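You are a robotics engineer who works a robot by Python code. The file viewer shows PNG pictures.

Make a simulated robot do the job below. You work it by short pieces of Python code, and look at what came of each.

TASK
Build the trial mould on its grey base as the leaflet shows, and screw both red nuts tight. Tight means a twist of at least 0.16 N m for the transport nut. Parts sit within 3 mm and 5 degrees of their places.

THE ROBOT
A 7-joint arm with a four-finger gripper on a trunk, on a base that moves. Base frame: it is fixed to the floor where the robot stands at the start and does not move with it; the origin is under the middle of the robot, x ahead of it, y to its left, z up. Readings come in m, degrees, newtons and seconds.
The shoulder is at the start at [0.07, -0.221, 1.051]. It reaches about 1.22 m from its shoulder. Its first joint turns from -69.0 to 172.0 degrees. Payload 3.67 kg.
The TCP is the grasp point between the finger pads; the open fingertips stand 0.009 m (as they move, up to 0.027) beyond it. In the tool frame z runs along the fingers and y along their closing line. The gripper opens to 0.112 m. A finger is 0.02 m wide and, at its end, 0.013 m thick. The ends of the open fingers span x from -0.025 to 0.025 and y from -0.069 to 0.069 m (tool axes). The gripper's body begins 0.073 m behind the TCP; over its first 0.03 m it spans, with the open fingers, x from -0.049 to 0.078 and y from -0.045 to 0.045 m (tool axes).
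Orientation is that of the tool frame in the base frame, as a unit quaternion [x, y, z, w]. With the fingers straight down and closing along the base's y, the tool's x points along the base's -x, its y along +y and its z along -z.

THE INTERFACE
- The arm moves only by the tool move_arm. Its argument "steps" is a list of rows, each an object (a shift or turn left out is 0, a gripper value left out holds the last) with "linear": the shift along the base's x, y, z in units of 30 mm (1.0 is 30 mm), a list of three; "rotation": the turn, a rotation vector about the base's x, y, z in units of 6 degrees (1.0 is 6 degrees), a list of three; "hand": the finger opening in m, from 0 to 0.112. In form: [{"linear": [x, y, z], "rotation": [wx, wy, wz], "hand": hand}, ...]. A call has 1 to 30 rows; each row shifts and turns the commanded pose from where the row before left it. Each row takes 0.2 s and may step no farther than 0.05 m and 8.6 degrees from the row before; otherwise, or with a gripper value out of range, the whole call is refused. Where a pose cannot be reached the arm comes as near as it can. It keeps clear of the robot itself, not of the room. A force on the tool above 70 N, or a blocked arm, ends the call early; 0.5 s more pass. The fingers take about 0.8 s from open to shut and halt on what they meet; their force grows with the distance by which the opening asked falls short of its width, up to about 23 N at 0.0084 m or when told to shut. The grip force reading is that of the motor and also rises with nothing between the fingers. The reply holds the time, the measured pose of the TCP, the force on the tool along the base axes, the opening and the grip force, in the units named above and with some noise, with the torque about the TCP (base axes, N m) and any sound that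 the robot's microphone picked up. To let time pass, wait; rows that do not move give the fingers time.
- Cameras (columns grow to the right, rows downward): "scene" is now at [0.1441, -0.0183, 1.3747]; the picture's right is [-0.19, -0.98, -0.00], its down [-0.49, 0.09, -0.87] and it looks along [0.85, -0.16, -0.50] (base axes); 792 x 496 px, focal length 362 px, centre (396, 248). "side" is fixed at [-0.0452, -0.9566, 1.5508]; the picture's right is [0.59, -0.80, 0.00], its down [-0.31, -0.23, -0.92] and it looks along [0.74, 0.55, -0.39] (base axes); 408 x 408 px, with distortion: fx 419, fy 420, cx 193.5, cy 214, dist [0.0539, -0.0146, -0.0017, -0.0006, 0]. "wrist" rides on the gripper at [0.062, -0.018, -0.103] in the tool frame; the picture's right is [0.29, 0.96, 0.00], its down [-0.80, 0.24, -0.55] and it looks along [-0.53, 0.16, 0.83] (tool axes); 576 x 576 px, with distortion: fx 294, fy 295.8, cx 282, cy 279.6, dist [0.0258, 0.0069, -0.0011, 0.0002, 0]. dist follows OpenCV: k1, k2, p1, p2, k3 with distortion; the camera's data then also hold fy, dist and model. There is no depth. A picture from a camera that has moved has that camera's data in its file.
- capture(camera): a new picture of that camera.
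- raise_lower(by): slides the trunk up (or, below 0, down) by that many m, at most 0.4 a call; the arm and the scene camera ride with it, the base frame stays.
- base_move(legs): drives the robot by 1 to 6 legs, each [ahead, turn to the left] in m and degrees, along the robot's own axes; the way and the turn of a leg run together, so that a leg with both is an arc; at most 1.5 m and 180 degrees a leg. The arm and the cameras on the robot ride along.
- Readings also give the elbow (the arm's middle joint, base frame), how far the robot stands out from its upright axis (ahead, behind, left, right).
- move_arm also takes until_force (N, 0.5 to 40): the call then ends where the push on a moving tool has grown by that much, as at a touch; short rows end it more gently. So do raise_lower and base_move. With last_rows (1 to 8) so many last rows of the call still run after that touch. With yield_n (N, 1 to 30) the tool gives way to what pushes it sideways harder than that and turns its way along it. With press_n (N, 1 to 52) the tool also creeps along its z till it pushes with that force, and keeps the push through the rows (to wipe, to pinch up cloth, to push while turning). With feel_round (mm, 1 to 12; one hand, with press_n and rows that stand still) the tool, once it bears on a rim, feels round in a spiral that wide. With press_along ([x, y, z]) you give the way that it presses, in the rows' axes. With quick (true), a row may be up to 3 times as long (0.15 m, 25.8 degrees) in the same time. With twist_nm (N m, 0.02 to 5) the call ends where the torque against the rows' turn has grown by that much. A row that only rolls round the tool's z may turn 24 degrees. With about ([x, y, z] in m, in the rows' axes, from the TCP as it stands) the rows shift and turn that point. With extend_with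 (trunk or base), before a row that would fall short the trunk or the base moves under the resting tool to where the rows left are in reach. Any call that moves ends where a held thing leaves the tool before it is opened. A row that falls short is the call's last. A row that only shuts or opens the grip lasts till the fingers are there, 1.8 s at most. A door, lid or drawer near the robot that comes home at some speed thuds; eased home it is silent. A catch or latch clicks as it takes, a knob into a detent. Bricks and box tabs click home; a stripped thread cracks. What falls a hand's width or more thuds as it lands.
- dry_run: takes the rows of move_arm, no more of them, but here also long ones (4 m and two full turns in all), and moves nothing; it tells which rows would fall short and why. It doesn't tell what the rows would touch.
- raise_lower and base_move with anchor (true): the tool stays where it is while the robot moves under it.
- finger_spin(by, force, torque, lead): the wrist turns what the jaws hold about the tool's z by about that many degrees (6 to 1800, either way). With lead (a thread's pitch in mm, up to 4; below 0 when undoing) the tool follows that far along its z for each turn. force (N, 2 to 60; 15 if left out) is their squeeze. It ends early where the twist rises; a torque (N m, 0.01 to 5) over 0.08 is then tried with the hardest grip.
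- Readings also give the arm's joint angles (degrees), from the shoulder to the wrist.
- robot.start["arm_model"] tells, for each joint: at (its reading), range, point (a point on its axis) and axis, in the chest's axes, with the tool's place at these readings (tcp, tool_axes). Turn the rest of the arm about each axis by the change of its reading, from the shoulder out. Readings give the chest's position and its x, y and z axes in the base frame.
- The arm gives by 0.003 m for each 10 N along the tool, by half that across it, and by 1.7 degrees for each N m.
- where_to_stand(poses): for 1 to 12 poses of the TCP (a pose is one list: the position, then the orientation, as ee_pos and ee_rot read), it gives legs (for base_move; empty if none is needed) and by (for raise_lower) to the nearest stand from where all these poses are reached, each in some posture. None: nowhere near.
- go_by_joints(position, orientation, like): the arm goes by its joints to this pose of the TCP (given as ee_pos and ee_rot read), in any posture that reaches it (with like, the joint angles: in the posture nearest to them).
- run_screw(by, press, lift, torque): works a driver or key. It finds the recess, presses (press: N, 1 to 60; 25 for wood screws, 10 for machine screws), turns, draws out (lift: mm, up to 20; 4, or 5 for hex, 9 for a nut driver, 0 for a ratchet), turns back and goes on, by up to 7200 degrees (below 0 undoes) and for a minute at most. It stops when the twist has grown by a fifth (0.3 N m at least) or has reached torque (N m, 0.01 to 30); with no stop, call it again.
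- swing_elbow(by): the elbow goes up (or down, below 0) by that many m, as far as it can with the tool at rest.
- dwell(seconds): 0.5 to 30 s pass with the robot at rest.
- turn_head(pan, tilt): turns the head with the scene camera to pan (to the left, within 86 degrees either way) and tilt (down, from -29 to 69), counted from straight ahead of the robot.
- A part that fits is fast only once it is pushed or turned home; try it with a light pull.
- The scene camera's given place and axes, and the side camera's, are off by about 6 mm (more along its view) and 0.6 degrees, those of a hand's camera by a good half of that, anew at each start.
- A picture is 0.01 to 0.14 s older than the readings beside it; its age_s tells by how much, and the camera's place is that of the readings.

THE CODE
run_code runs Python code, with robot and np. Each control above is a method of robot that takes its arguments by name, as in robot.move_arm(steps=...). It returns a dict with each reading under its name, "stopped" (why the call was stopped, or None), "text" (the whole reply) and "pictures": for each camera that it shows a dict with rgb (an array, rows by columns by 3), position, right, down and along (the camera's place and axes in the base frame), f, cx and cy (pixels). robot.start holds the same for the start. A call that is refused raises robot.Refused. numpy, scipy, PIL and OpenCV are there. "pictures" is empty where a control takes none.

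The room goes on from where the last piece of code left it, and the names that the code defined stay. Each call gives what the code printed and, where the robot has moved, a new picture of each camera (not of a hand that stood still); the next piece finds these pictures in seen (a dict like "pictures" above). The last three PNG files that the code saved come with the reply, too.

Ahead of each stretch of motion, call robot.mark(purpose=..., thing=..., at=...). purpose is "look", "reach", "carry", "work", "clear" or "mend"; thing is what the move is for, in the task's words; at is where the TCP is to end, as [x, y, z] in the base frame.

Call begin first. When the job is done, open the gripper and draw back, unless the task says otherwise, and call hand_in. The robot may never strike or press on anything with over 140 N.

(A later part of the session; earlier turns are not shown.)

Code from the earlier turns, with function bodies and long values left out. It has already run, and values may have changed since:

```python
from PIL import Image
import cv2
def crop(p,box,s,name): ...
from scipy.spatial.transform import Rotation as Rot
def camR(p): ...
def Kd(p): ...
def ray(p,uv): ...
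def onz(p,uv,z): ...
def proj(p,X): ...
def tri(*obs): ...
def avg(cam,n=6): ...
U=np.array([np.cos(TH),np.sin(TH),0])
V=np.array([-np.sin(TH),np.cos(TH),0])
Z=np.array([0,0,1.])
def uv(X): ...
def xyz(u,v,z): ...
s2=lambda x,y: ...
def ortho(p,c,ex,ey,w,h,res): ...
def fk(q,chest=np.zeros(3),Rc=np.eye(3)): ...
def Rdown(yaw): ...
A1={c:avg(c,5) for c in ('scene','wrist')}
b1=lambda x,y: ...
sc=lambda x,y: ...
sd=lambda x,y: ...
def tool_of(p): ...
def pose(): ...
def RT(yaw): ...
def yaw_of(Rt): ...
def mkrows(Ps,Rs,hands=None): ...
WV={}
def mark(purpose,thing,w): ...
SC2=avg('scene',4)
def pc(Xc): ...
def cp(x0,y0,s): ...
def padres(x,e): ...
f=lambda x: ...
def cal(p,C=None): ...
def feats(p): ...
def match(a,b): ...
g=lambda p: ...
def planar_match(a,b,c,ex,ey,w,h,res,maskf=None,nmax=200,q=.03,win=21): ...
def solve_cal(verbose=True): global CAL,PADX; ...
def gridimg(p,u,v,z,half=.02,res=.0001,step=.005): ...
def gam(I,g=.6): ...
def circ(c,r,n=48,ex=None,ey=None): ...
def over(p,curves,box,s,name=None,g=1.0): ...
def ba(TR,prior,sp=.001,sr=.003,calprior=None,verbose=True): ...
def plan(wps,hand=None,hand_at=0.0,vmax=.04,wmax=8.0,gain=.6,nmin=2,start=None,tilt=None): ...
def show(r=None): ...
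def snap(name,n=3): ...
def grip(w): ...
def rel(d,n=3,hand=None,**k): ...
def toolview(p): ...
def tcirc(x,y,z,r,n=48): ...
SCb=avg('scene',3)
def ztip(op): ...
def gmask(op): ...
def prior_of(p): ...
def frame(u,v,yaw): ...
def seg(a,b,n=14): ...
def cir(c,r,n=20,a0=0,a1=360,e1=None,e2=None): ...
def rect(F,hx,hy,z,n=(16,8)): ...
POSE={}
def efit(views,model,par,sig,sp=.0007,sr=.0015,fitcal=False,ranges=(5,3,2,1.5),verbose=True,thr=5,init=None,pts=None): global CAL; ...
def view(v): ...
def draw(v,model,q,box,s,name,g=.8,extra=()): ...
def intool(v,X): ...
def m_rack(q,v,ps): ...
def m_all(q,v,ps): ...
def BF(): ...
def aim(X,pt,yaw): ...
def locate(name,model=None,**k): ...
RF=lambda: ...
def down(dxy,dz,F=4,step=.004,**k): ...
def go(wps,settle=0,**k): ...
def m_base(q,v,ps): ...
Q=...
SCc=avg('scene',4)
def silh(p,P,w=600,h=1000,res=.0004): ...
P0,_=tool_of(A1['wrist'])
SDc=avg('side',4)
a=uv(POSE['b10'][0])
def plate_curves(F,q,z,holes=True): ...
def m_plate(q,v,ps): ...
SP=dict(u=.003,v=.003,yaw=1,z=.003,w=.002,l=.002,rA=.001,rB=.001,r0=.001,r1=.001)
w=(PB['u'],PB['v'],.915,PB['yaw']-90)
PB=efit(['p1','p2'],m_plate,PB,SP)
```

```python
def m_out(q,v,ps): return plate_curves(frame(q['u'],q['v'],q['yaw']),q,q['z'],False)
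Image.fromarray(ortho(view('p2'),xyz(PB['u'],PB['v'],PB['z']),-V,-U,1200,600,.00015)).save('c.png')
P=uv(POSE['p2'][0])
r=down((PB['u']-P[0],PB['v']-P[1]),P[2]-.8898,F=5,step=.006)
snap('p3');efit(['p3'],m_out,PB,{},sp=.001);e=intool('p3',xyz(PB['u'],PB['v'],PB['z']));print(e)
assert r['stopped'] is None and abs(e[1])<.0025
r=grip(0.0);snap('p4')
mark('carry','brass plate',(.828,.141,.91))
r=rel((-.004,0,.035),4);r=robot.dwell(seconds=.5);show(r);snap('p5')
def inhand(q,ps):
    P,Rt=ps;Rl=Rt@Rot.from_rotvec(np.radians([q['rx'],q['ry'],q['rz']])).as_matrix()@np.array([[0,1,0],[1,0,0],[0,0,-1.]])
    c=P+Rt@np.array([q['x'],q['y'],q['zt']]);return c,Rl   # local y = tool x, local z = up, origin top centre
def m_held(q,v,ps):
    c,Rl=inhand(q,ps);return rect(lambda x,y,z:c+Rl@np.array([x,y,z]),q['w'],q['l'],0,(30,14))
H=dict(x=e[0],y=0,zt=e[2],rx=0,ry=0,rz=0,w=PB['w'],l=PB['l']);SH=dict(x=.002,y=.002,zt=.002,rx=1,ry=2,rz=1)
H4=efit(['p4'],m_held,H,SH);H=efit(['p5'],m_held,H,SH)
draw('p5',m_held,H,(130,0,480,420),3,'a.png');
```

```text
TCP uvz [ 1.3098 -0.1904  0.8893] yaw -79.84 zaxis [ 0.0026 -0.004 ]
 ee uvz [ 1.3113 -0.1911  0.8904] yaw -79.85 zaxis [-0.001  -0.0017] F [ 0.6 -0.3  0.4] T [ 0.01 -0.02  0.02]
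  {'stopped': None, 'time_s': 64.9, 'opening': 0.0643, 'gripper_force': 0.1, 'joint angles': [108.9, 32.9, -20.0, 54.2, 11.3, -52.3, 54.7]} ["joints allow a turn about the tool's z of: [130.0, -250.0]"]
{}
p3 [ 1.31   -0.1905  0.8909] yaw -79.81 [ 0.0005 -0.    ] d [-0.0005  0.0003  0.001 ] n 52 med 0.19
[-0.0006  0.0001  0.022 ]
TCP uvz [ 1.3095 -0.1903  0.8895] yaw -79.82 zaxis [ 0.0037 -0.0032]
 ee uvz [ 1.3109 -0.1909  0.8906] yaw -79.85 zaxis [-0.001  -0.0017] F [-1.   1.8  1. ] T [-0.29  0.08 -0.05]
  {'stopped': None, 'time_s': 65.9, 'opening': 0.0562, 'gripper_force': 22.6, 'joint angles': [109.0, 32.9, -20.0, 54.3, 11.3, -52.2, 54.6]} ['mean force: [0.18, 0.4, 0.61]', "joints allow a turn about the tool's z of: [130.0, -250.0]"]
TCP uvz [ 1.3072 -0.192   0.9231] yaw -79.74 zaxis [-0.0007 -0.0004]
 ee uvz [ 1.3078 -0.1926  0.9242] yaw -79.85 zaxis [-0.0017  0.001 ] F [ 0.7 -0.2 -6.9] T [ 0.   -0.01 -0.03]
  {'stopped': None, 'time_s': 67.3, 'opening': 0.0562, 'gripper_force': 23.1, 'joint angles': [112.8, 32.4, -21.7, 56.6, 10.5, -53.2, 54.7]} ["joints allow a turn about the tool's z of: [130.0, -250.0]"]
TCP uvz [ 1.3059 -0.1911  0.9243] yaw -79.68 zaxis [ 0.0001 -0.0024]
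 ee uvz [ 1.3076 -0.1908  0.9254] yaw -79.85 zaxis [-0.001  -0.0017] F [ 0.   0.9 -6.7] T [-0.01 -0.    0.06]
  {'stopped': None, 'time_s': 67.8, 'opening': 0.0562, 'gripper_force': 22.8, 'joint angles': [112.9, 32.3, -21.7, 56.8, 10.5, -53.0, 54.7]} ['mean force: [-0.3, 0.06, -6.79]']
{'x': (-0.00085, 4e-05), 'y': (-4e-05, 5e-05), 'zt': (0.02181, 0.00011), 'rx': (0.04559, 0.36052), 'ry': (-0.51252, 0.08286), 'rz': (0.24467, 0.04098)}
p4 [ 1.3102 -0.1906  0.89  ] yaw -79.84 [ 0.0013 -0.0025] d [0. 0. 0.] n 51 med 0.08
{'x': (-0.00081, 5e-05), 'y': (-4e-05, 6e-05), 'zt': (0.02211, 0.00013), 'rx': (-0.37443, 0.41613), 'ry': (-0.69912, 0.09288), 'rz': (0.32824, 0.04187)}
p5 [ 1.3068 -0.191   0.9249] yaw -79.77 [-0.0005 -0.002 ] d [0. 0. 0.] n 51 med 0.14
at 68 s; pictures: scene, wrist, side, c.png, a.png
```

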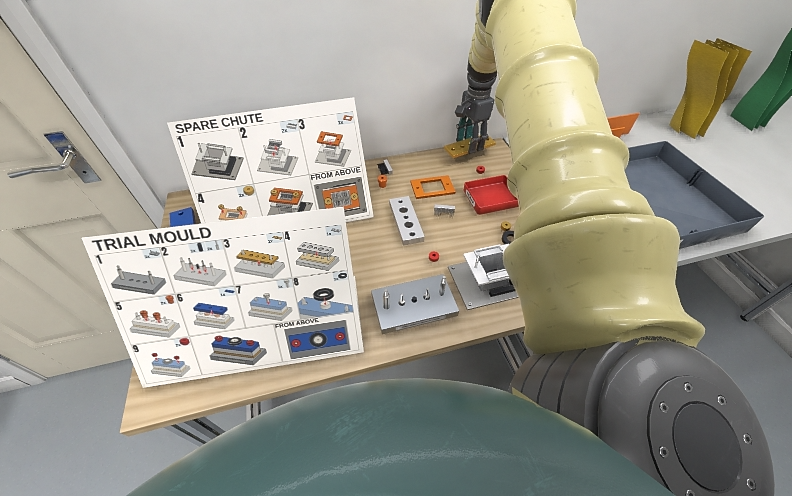

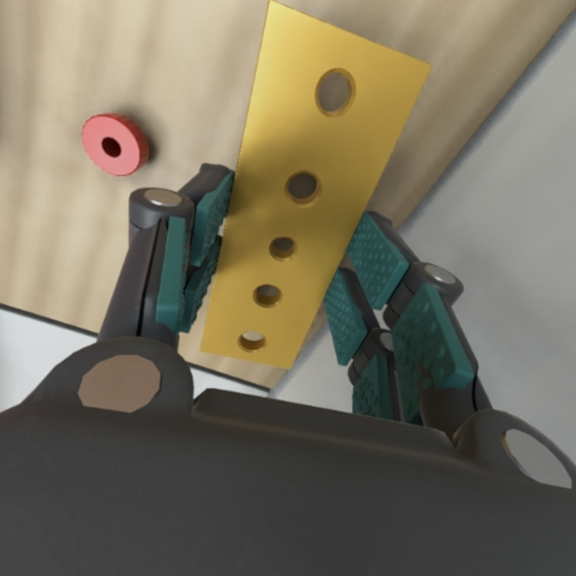

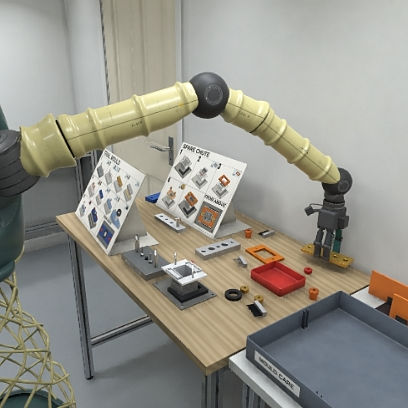

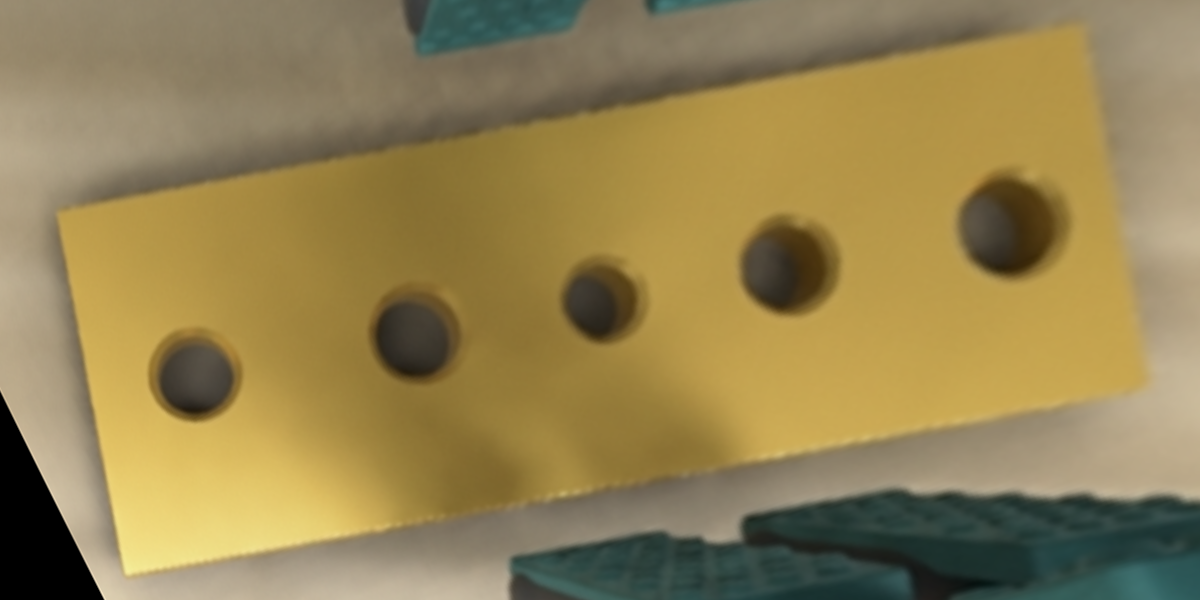

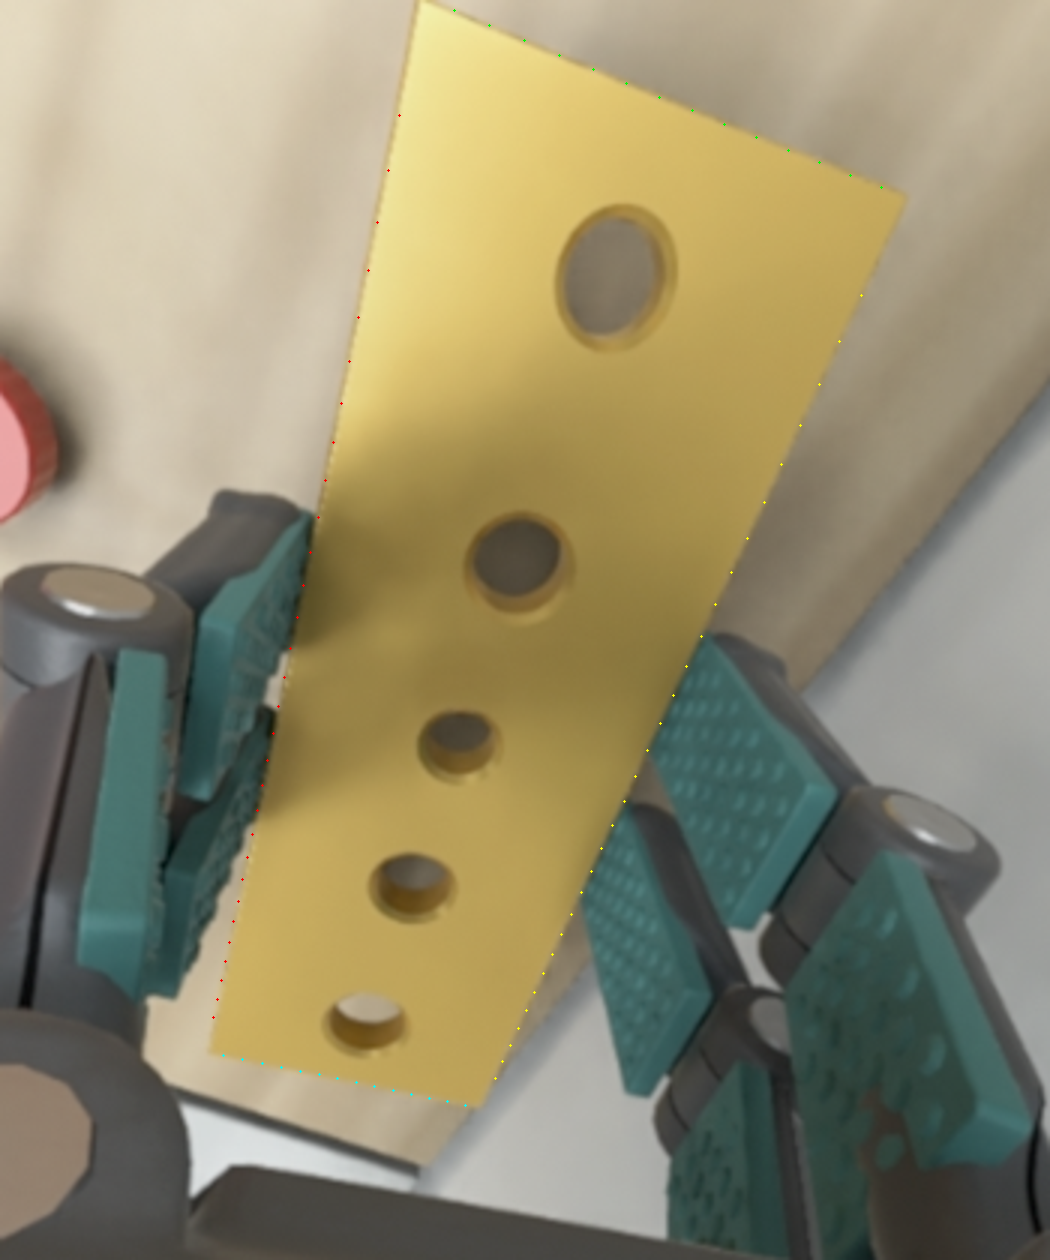

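```python
r=robot.dwell(seconds=2);show(r);snap('p6')
H6=efit(['p6'],m_held,H,SH)
def shift(a,b,c,h=14):
    f=lambda v:cv2.cvtColor(WV[v]['rgb'],cv2.COLOR_RGB2GRAY)
    k,st,_=cv2.calcOpticalFlowPyrLK(f(a),f(b),np.array([[c]],np.float32),None,winSize=(2*h+1,2*h+1),maxLevel=0);return (k[0,0]-c).round(2)
for c in [(335,92),(303,188),(283,248),(252,341),(430,66)]: print(c,shift('p4','p5',c,22),shift('p5','p6',c,22))
```

```text
TCP uvz [ 1.3063 -0.1917  0.923 ] yaw -79.70 zaxis [ 0.0004 -0.0013]
 ee uvz [ 1.3076 -0.1907  0.9235] yaw -79.85 zaxis [-0.0017  0.001 ] F [ 0.4 -0.9 -7.1] T [ 0.02 -0.   -0.01]
  {'stopped': None, 'time_s': 69.8, 'opening': 0.0562, 'gripper_force': 22.7, 'joint angles': [112.8, 32.3, -21.7, 56.7, 10.5, -53.1, 54.7]} ['mean force: [0.05, 0.13, -6.61]']
{'x': (-0.00082, 5e-05), 'y': (-3e-05, 5e-05), 'zt': (0.02207, 0.00012), 'rx': (-0.23148, 0.37876), 'ry': (-0.6883, 0.09205), 'rz': (0.32855, 0.0418)}
p6 [ 1.3069 -0.1912  0.9232] yaw -79.78 [-0.0007 -0.0001] d [0. 0. 0.] n 51 med 0.15
(335, 92) [ 0.01 -0.01] [0.01 0.  ]
(303, 188) [0.14 0.22] [0.01 0.  ]
(283, 248) [-0.12 -0.02] [ 0.01 -0.03]
(252, 341) [-0.88  2.42] [-0.   -0.01]
(430, 66) [-0.44 -0.12] [0.12 0.08]
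at 70 s; pictures: scene, wrist, side
```

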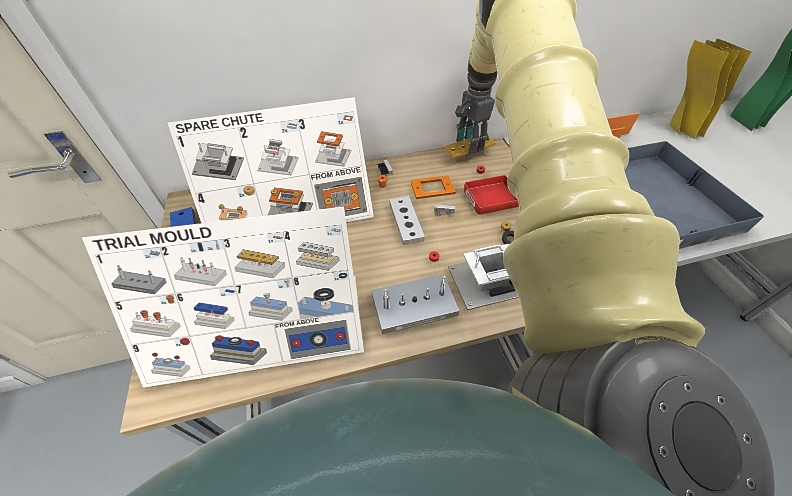

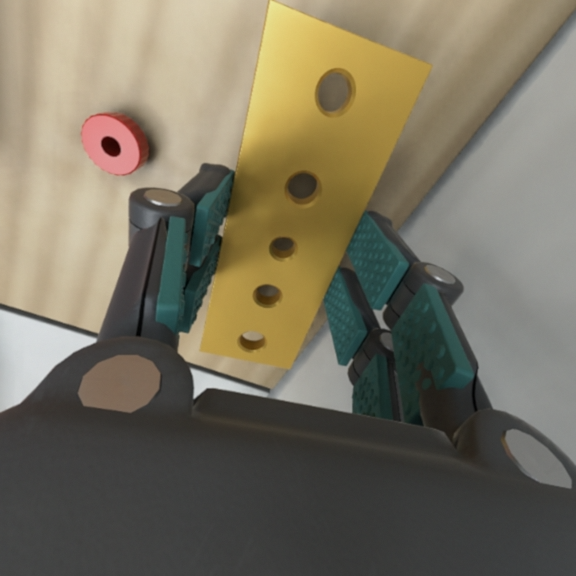

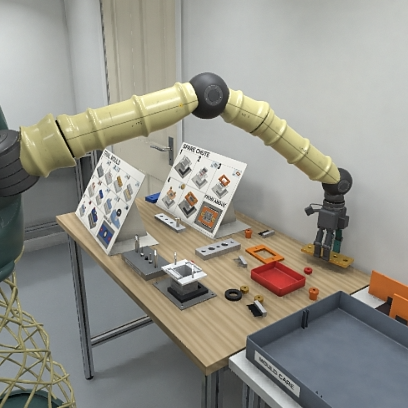

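```python
H=H6
mark('carry','brass plate',(.828,.141,.915))
r=robot.raise_lower(by=.09);show(r)
def target_for(H,z,yaw):
    """TCP pose that puts the held plate's top centre on the base's axis at height z"""
    y=yaw+Q['byaw']+H['rz'];return aim(BF()(0,0,z),(H['x'],H['y'],H['zt']),y)
w=target_for(H,Q['pz']+.01+.008,90);print(w)
r=go([(1.25,-.16,1.016,-72),(1.1,-.02,1.018,0),(.93,.115,1.012,72),(w[0]+.012,w[1],1.0,w[3]),w],vmax=.025,settle=3)
snap('q1')
def m_bh(q,v,ps): return m_base(q,v,ps)[:4]+m_held(q,v,ps)
draw('q1',m_bh,{**Q,**H},(100,0,500,420),3,'a.png',extra=[circ(BF()(0,s*Q['pp'],Q['pz']),Q['sr']) for s in(-1,1)]);
```

```text
TCP uvz [ 1.3066 -0.1922  1.0135] yaw -79.73 zaxis [ 0.001  -0.0015]
 ee uvz [ 1.3086 -0.1918  1.0129] yaw -79.85 zaxis [-0.0017  0.001 ] F [ 0.2 -0.7 -5.8] T [ 0.02 -0.   -0.02]
  {'stopped': None, 'time_s': 71.5, 'opening': 0.0562, 'gripper_force': 22.8, 'joint angles': [112.9, 32.8, -20.9, 56.6, 9.3, -53.0, 55.3]} []
(np.float64(0.8275988427154795), np.float64(0.14049345668342625), np.float64(0.9866140017650896), np.float64(89.55376930606924))
TCP uvz [0.8275 0.1444 0.9869] yaw 89.45 zaxis [0.0008 0.0034]
 ee uvz [0.8291 0.1427 0.988 ] yaw 89.44 zaxis [0. 0.] F [ 0.   0.  -7.2] T [-0.02  0.   -0.03]
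  {'stopped': None, 'time_s': 78.0, 'opening': 0.0562, 'gripper_force': 23.4, 'joint angles': [131.9, 0.3, -15.2, 141.3, -52.9, 13.9, -29.1]} ['mean force: [0.14, 0.02, -6.29]', "joints allow a turn about the tool's z of: [350.0, -80.0]"]
at 78 s; pictures: scene, wrist, side, a.png
```

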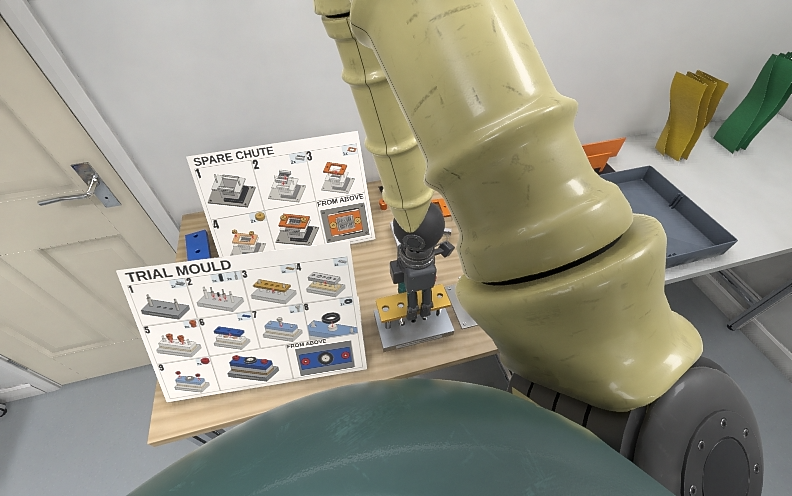

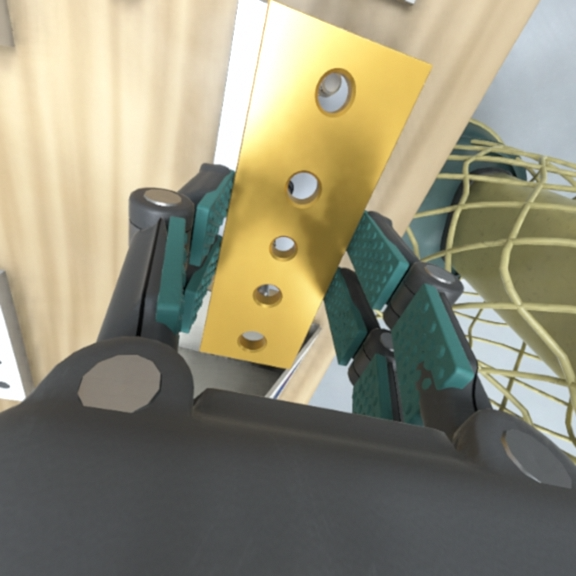

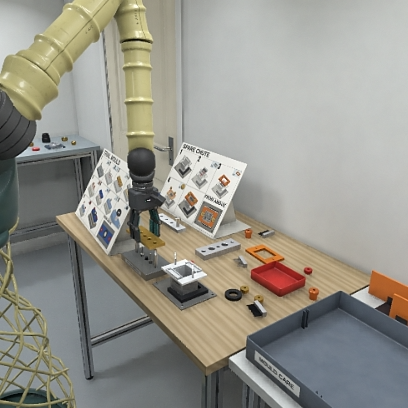

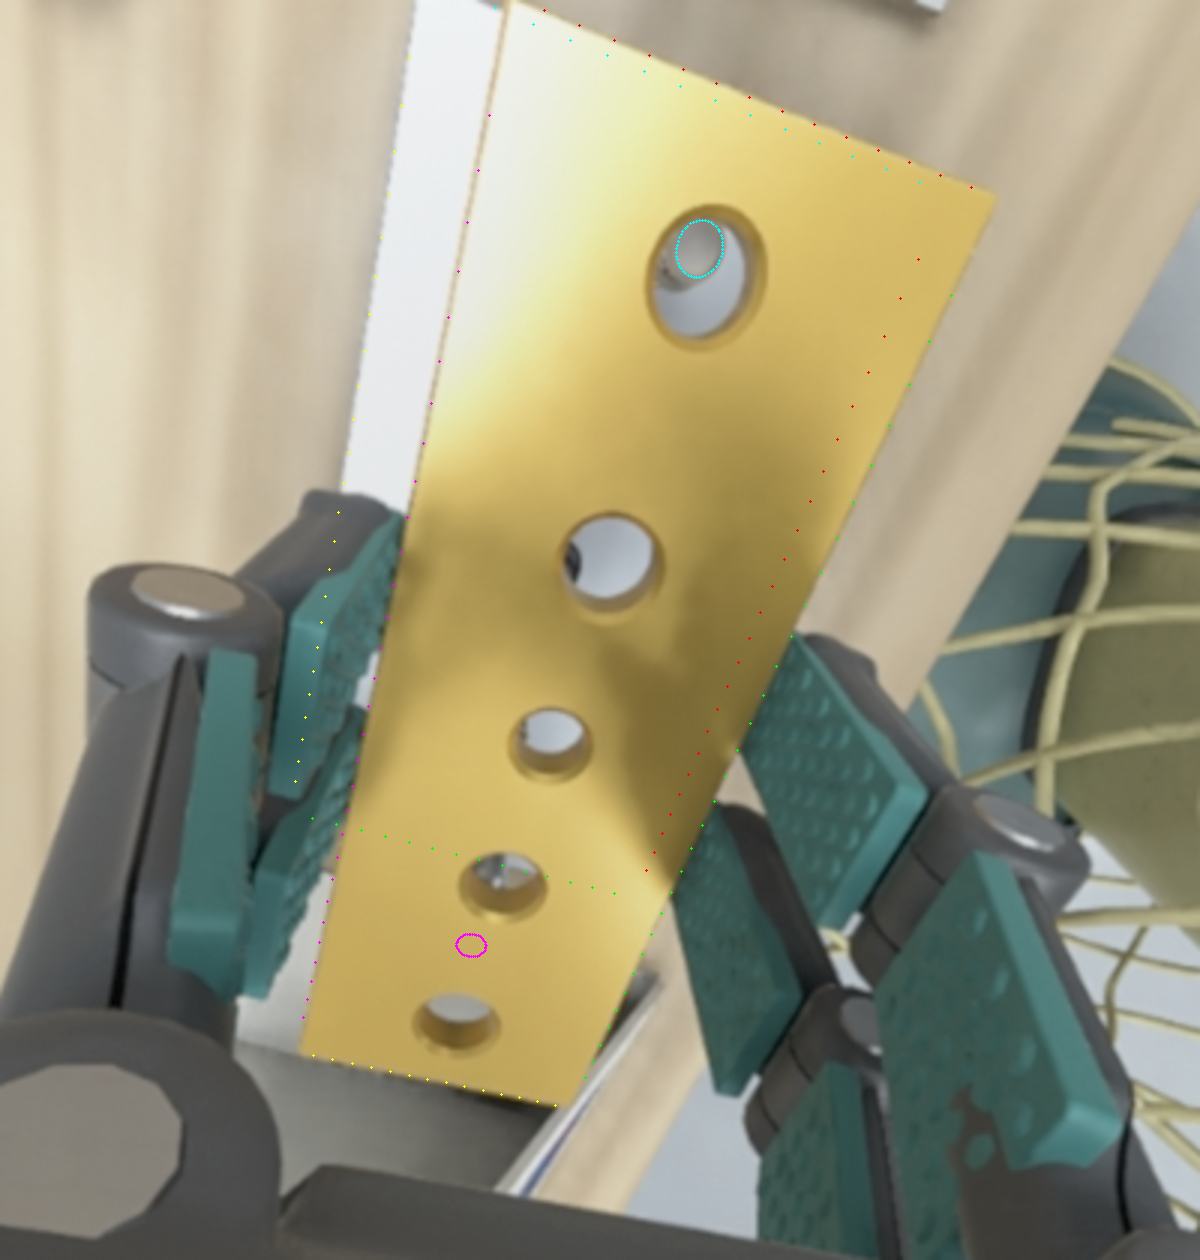

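```python
def m_heldh(q,v,ps):
    c,Rl=inhand(q,ps);F=lambda x,y,z:c+Rl@np.array([x,y,z])
    cu=rect(F,q['w'],q['l'],0,(30,14))
    for y,k in((q['pp'],'rA'),(-q['pp'],'rB'),(0,'r0'),(q['hp'],'r1'),(-q['hp'],'r1')):
        if q.get(k): cu.append(cir(F(0,y,0),q[k],24,e1=Rl[:,0],e2=Rl[:,1]))
    return cu
H.update(pp=Q['pp'],hp=Q['hp'],rA=.0071,rB=.0081,r0=.0065,r1=.0075)
H=efit(['q1','p6'],m_heldh,H,{**SH,'w':.001,'l':.001,'rA':.0003,'rB':.0003,'r0':.0003,'r1':.0003},ranges=(1.5,1,1))
def m_vis(q,v,ps):
    F=BF();return [seg(F(Q['bw'],-Q['bl'],Q['bz']),F(Q['bw'],0,Q['bz']),24),cir(F(0,-Q['pp'],Q['pz']),Q['sr'],24)]
efit(['q1'],m_vis,Q,{},sp=.001,ranges=(2,1.5,1),thr=2.5)
def plate_err(v,H,th):
    c,Rl=inhand(H,POSE[v]);out=[]
    for s in(1,-1):
        X=c+Rl@np.array([0,s*Q['pp'],-th]);d=[uv(X-BF()(0,t*Q['pp'],Q['bz'])) for t in(-1,1)];out.append(min(d,key=lambda a:abs(a[1])))
    print('near hole',out[0],'far hole',out[1],'normal',uv(Rl[:,2]));return out
e=plate_err('q1',H,.01)
draw('q1',m_heldh,H,(290,50,380,130),10,'a.png',extra=[circ(BF()(0,-Q['pp'],Q['pz']),Q['sr'],24)]);
```

```text
{'x': (-0.00103, 2e-05), 'y': (-0.00013, 2e-05), 'zt': (0.02067, 7e-05), 'rx': (-0.47409, 0.19066), 'ry': (0.19864, 0.05369), 'rz': (0.038, 0.0202), 'w': (0.02748, 4e-05), 'l': (0.07757, 3e-05), 'rA': (0.007, 2e-05), 'rB': (0.00846, 4e-05), 'r0': (0.00657, 3e-05), 'r1': (0.0076, 2e-05)}
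q1 [0.8283 0.1436 0.9874] yaw 89.45 [0.0004 0.0017] d [0. 0. 0.] n 146 med 0.10
p6 [ 1.3069 -0.1912  0.9232] yaw -79.78 [-0.0007 -0.0001] d [0. 0. 0.] n 146 med 0.10
{}
q1 [0.8282 0.1437 0.9863] yaw 89.51 [0.     0.0017] d [-0.      0.0001 -0.0012] n 39 med 0.16
near hole [0.0009 0.0035 0.0732] far hole [0.0004 0.0035 0.073 ] normal [0.0083 0.0017 1.    ]
at 78 s; pictures: a.png
```

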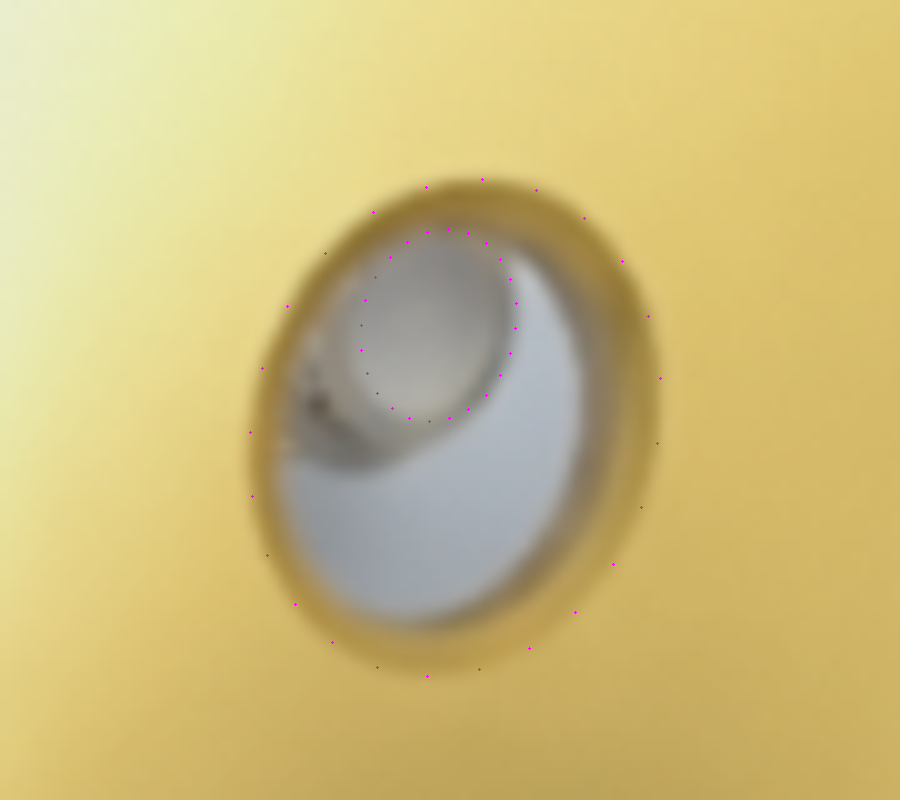

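```python
def moves(ds,F=None,settle=0,**k):
    rows=[{'linear':[float(x) for x in xyz(*d[:3])/.03],'rotation':[0,0,float(d[3])/6 if len(d)>3 else 0]} for d in ds]+[{} for _ in range(settle)]
    if F: k['until_force']=F
    r=robot.move_arm(steps=rows,**k);show(r);return r
r=moves([(-.0005,-.002,-.002),(-.0003,-.0013,-.003),(0,0,-.004),(0,0,-.005),(0,0,-.005)],F=6,settle=2)
snap('q2')
def m_vis2(q,v,ps):
    F=BF();return [seg(F(Q['bw'],-Q['bl'],Q['bz']),F(Q['bw'],-.01,Q['bz']),24)]+[cir(F(0,s*Q['pp'],Q['pz']),Q['sr'],24) for s in(-1,1)]
efit(['q2'],m_vis2,Q,{},sp=.001,ranges=(3,2,1.5,1),thr=2.5)
H=efit(['q2'],m_heldh,H,SH,ranges=(1.5,1));efit(['q2'],m_vis2,Q,{},sp=.001,ranges=(3,2,1.5,1),thr=2.5)
e=plate_err('q2',H,.01)
ex=[c[0] for c in m_vis2(0,0,0)]
Image.fromarray(np.hstack([draw('q2',m_heldh,H,(300,55,370,130),9,None,extra=ex),draw('q2',m_heldh,H,(217,300,287,375),9,None,extra=ex)])).save('a.png')
```

```text
TCP uvz [0.8271 0.1412 0.9689] yaw 89.44 zaxis [0.0008 0.0023]
 ee uvz [0.828  0.1394 0.9687] yaw 89.44 zaxis [0.0028 0.0004] F [-0.   0.4 -6.8] T [-0.01 -0.   -0.01]
  {'stopped': None, 'time_s': 79.7, 'opening': 0.0562, 'gripper_force': 23.1, 'joint angles': [128.4, -1.5, -16.4, 140.4, -52.2, 17.4, -28.9]} ['mean force: [0.05, -0.09, -6.49]', "joints allow a turn about the tool's z of: [350.0, -70.0]"]
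{}
q2 [0.827  0.1399 0.9691] yaw 89.50 [0.003  0.0005] d [-0.0005 -0.0004  0.0002] n 72 med 0.07
{'x': (-0.00101, 2e-05), 'y': (-0.00015, 2e-05), 'zt': (0.0207, 5e-05), 'rx': (-0.13383, 0.21744), 'ry': (0.16107, 0.05404), 'rz': (0.0463, 0.02598)}
q2 [0.8276 0.1403 0.9688] yaw 89.44 [0.0018 0.0014] d [0. 0. 0.] n 154 med 0.10
{}
q2 [0.827  0.1399 0.9691] yaw 89.50 [0.003  0.0005] d [-0.0005 -0.0004  0.0002] n 72 med 0.07
near hole [-0.0001 -0.0004  0.056 ] far hole [-0.0006 -0.0004  0.0557] normal [-0.0007  0.0023  1.    ]
at 80 s; pictures: scene, wrist, side, a.png
```

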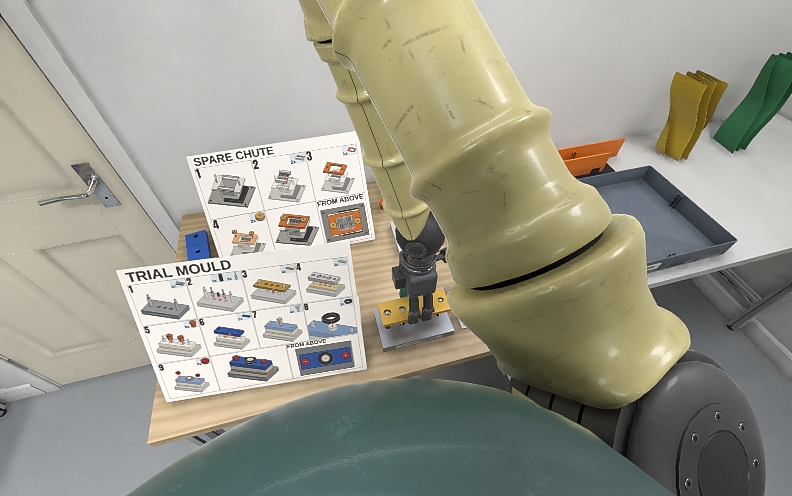

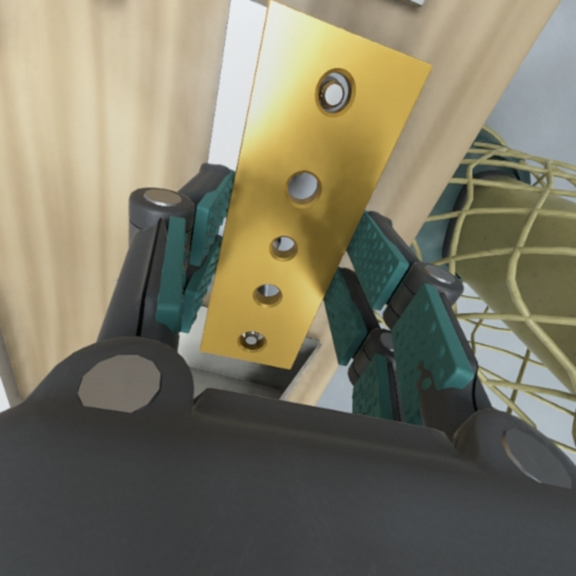

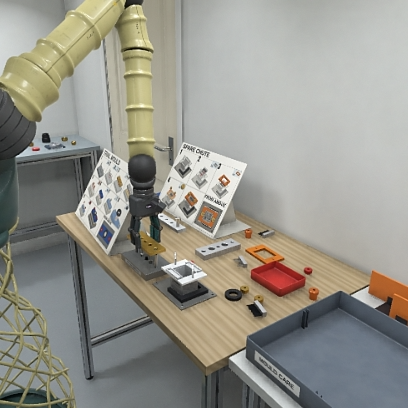

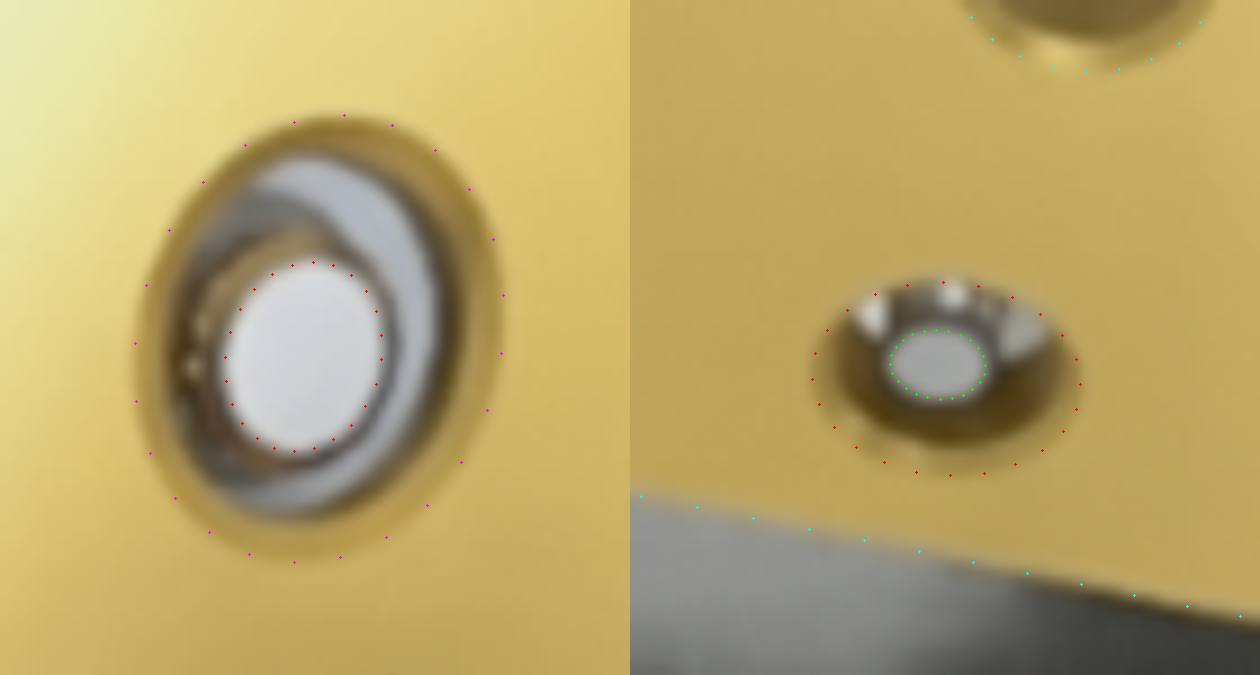

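```python
r=moves([(.0003,.0003,-.002,-.2)]+[(0,0,-.005)]*11+[(0,0,-.002)],F=9)
snap('q3')
H=efit(['q3'],m_heldh,H,SH,ranges=(2,1.5,1));efit(['q3'],m_vis2,Q,{},sp=.001,ranges=(4,2,1.5,1),thr=2.5)
e=plate_err('q3',H,.01)
draw('q3',m_heldh,H,(100,0,500,420),3,'a.png',extra=[c[0] for c in m_vis2(0,0,0)]);
```

```text
TCP uvz [0.8272 0.1412 0.9142] yaw 89.31 zaxis [-0.0009  0.0018]
 ee uvz [0.8283 0.14   0.9148] yaw 89.22 zaxis [0.0012 0.0016] F [ 0.7  0.1 -6.6] T [ 0.    0.   -0.04]
  {'stopped': "stopped in row 13: the force on the tool changed by as much as was asked; the commanded pose now lies on the row's line, as far along as the tool got", 'time_s': 82.9, 'opening': 0.0562, 'gripper_force': 23.0, 'joint angles': [119.7, -4.2, -17.1, 137.1, -47.5, 23.1, -30.5]} ["joints allow a turn about the tool's z of: [350.0, -60.0]"]
{'x': (-0.00099, 2e-05), 'y': (-0.00016, 2e-05), 'zt': (0.02028, 7e-05), 'rx': (-0.4432, 0.23748), 'ry': (0.24367, 0.06823), 'rz': (0.07575, 0.02921)}
q3 [0.8277 0.1406 0.9145] yaw 89.26 [0.0001 0.0017] d [0. 0. 0.] n 131 med 0.17
{}
q3 [0.8278 0.1407 0.9143] yaw 89.32 [0.0003 0.0014] d [ 0.0001  0.0002 -0.0002] n 25 med 0.14
near hole [0.0003 0.0004 0.0017] far hole [0.0003 0.0004 0.0013] normal [0.0075 0.0027 1.    ]
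at 83 s; pictures: scene, wrist, side, a.png
```

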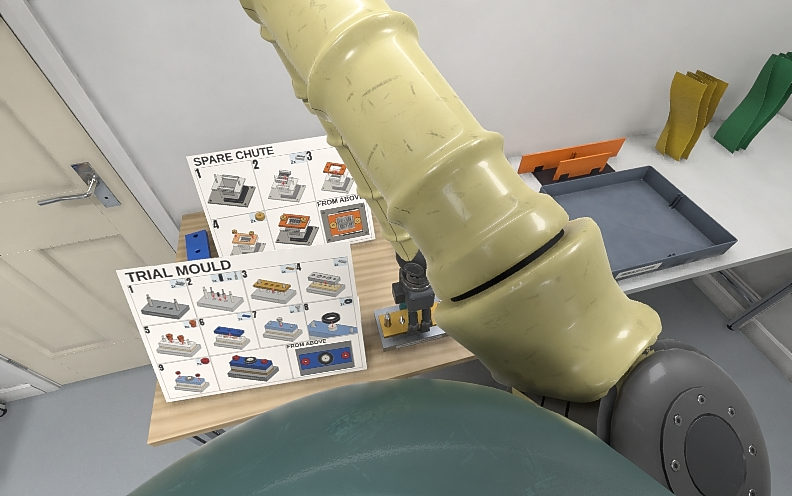

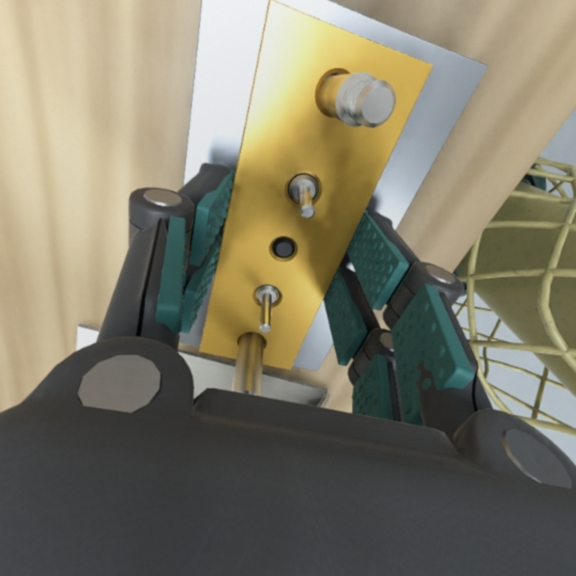

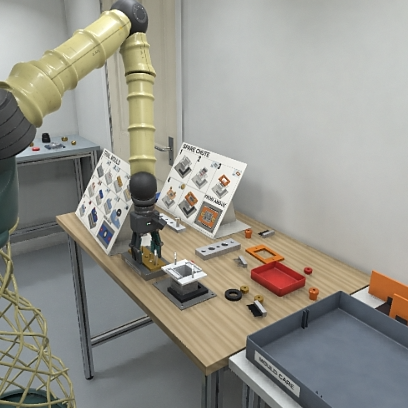

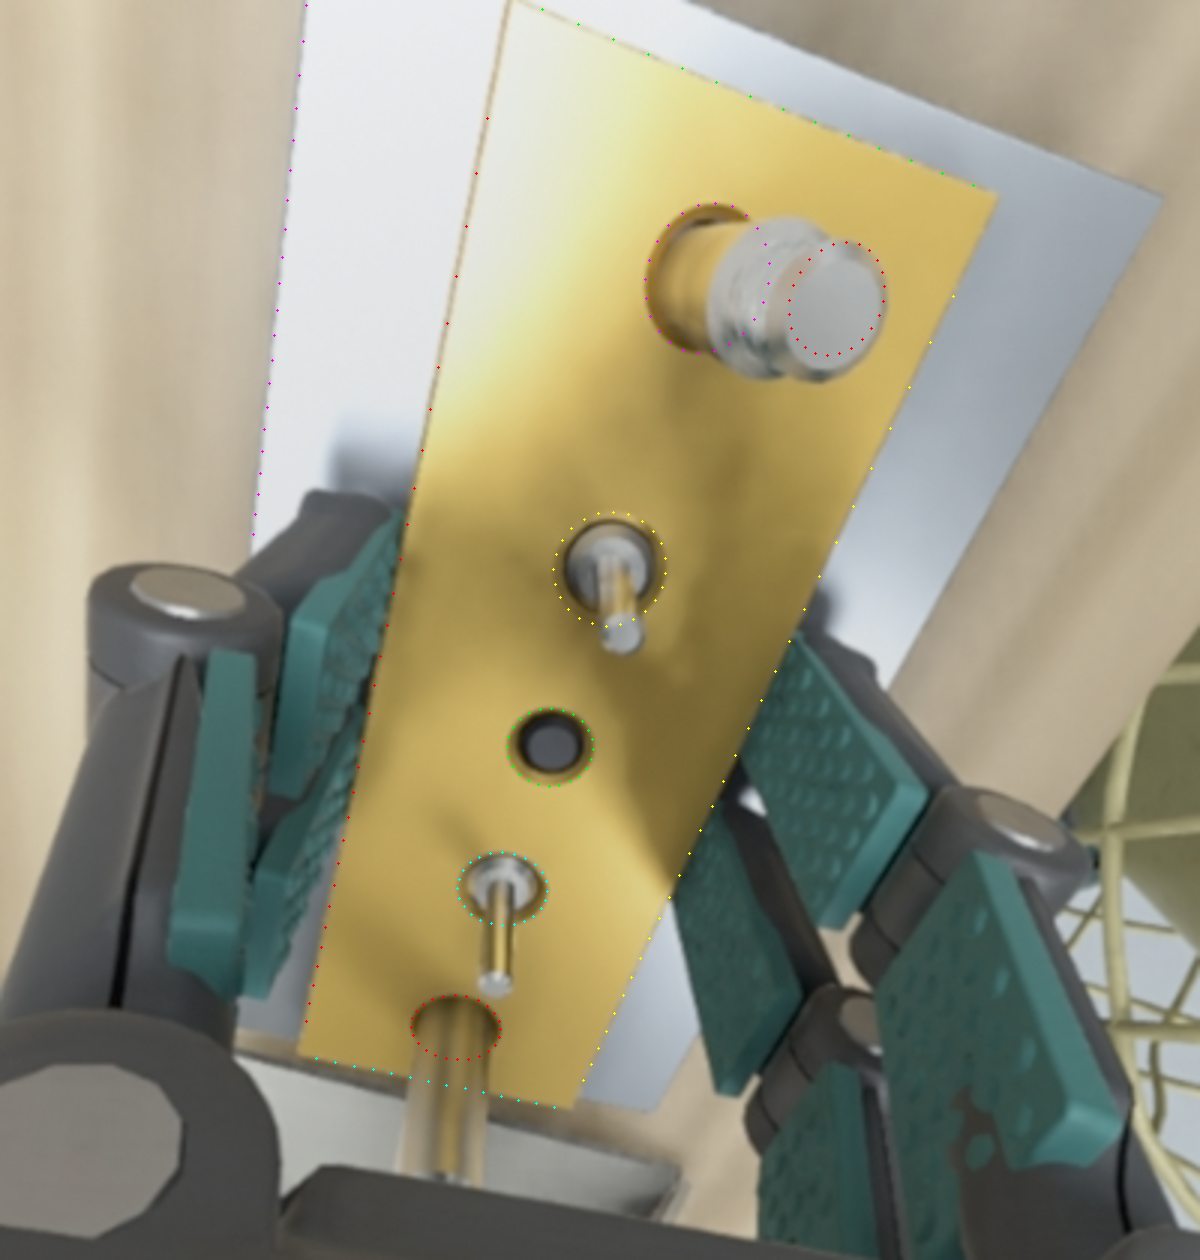

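```python
r=moves([(0,0,-.001)],settle=1)
mark('clear','brass plate',(.828,.141,.99))
r=grip(.068)
Image.fromarray(np.hstack([ortho(p,xyz(1.075,.087,.886),-V,-U,400,900,.00022) for p in (SC2,SCb,A1['scene'])])).save('a.png')
```

```text
TCP uvz [0.8266 0.1411 0.914 ] yaw 89.38 zaxis [0.0003 0.0006]
 ee uvz [0.8278 0.1399 0.9146] yaw 89.28 zaxis [0.0028 0.0004] F [ 1.4  0.  -3.4] T [ 0.18  0.04 -0.05]
  {'stopped': None, 'time_s': 83.6, 'opening': 0.0562, 'gripper_force': 23.0, 'joint angles': [119.6, -4.4, -17.2, 137.1, -47.4, 23.3, -30.6]} ["joints allow a turn about the tool's z of: [350.0, -60.0]"]
TCP uvz [0.8273 0.1396 0.9131] yaw 89.27 zaxis [0.0021 0.0017]
 ee uvz [0.8268 0.1394 0.9131] yaw 89.22 zaxis [0.0028 0.0004] F [-0.5  0.3 -0.6] T [ 0.02 -0.05  0.01]
  {'stopped': None, 'time_s': 85.0, 'opening': 0.0679, 'gripper_force': 0.0, 'joint angles': [119.5, -4.3, -17.2, 137.0, -47.4, 23.4, -30.6]} ['mean force: [-0.1, -0.06, -0.6]', "joints allow a turn about the tool's z of: [350.0, -60.0]"]
at 85 s; pictures: scene, wrist, side, a.png
```

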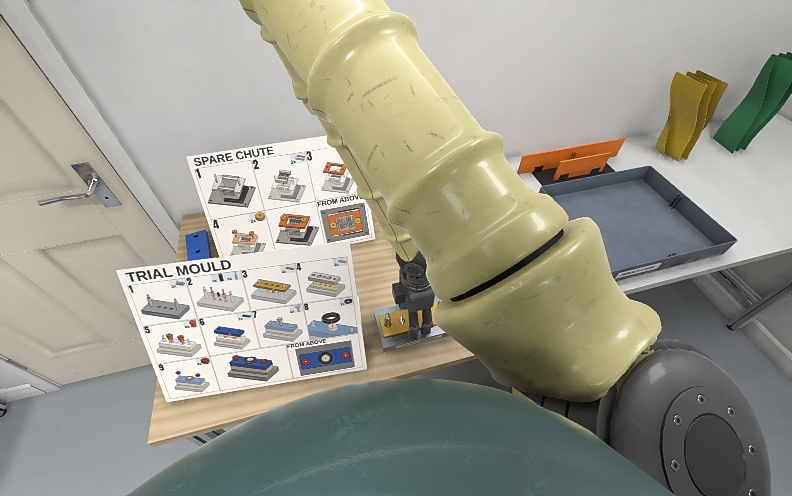

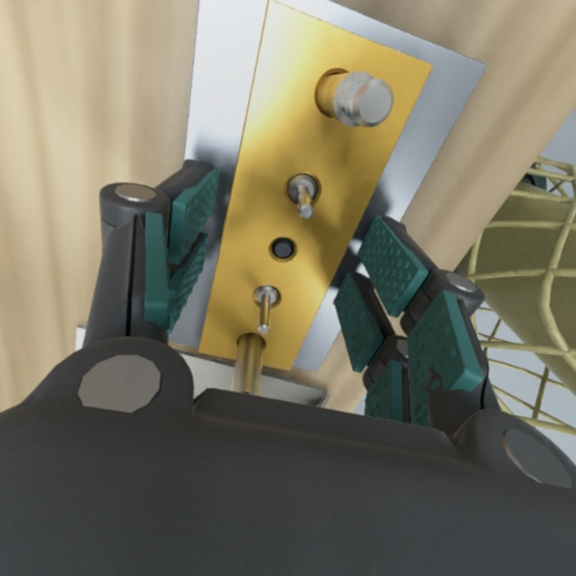

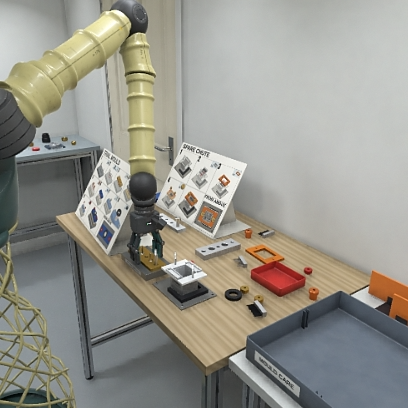

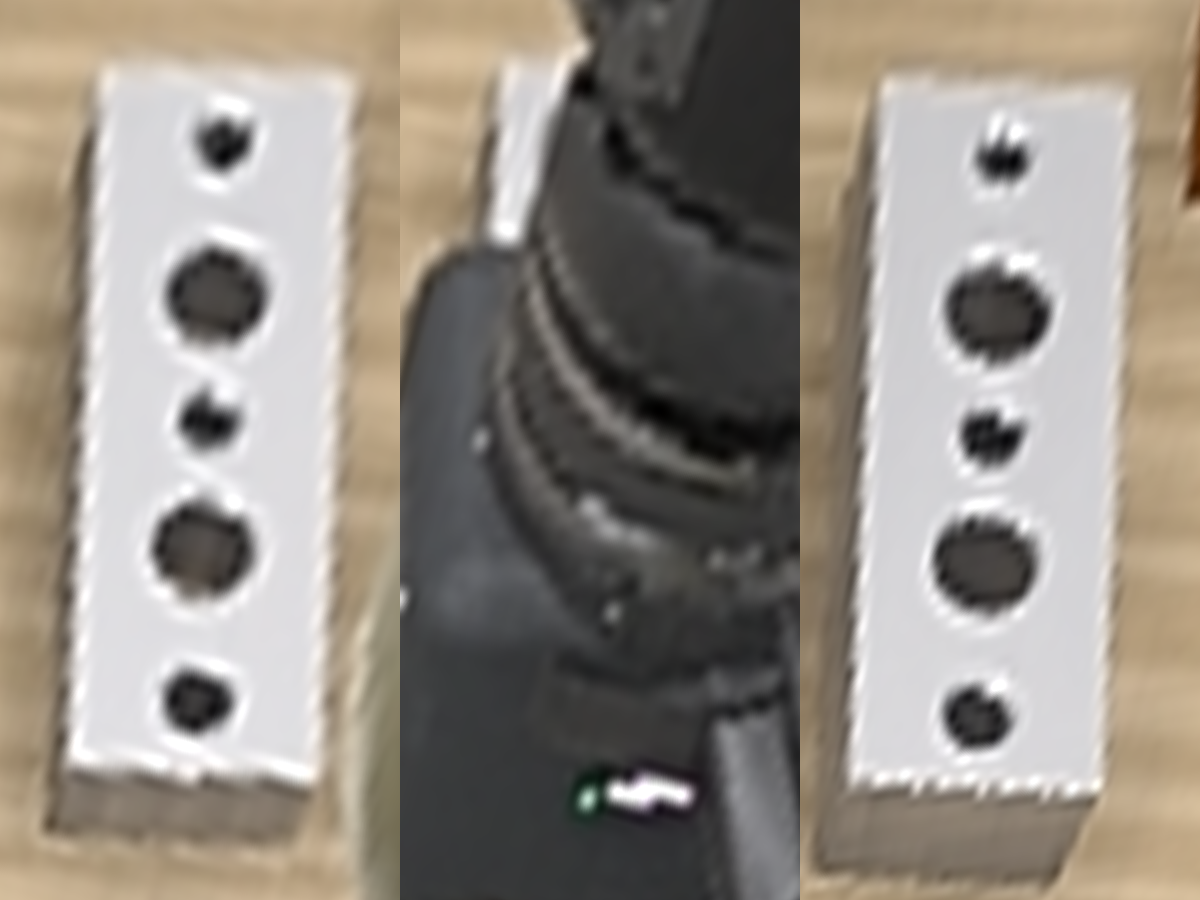

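```python
a=uv(pose()[0])
mark('reach','grey plate',(1.082,.082,.893))
r=go([(a[0],a[1],.96,89.3),(a[0]+.02,a[1],.99,92),(.98,.1,.995,140),(1.078,.082,.97,175),(1.082,.082,.94,177.4)],settle=1)
snap('g1')
Image.fromarray(ortho(view('g1'),xyz(1.082,.082,.880),-V,-U,700,1000,.0002)).save('a.png')
```

```text
TCP uvz [1.081  0.0832 0.9387] yaw 177.50 zaxis [-0.0029 -0.0017]
 ee uvz [1.083  0.0809 0.9402] yaw 177.52 zaxis [0.002  0.0003] F [-0.1  0.3  0.1] T [-0.02  0.03 -0.01]
  {'stopped': None, 'time_s': 88.4, 'opening': 0.0679, 'gripper_force': 0.1, 'joint angles': [125.2, 45.9, 10.7, 106.1, -71.9, -36.0, -125.3]} ["joints allow a turn about the tool's z of: [360.0, -50.0]"]
at 88 s; pictures: scene, wrist, side, a.png
```

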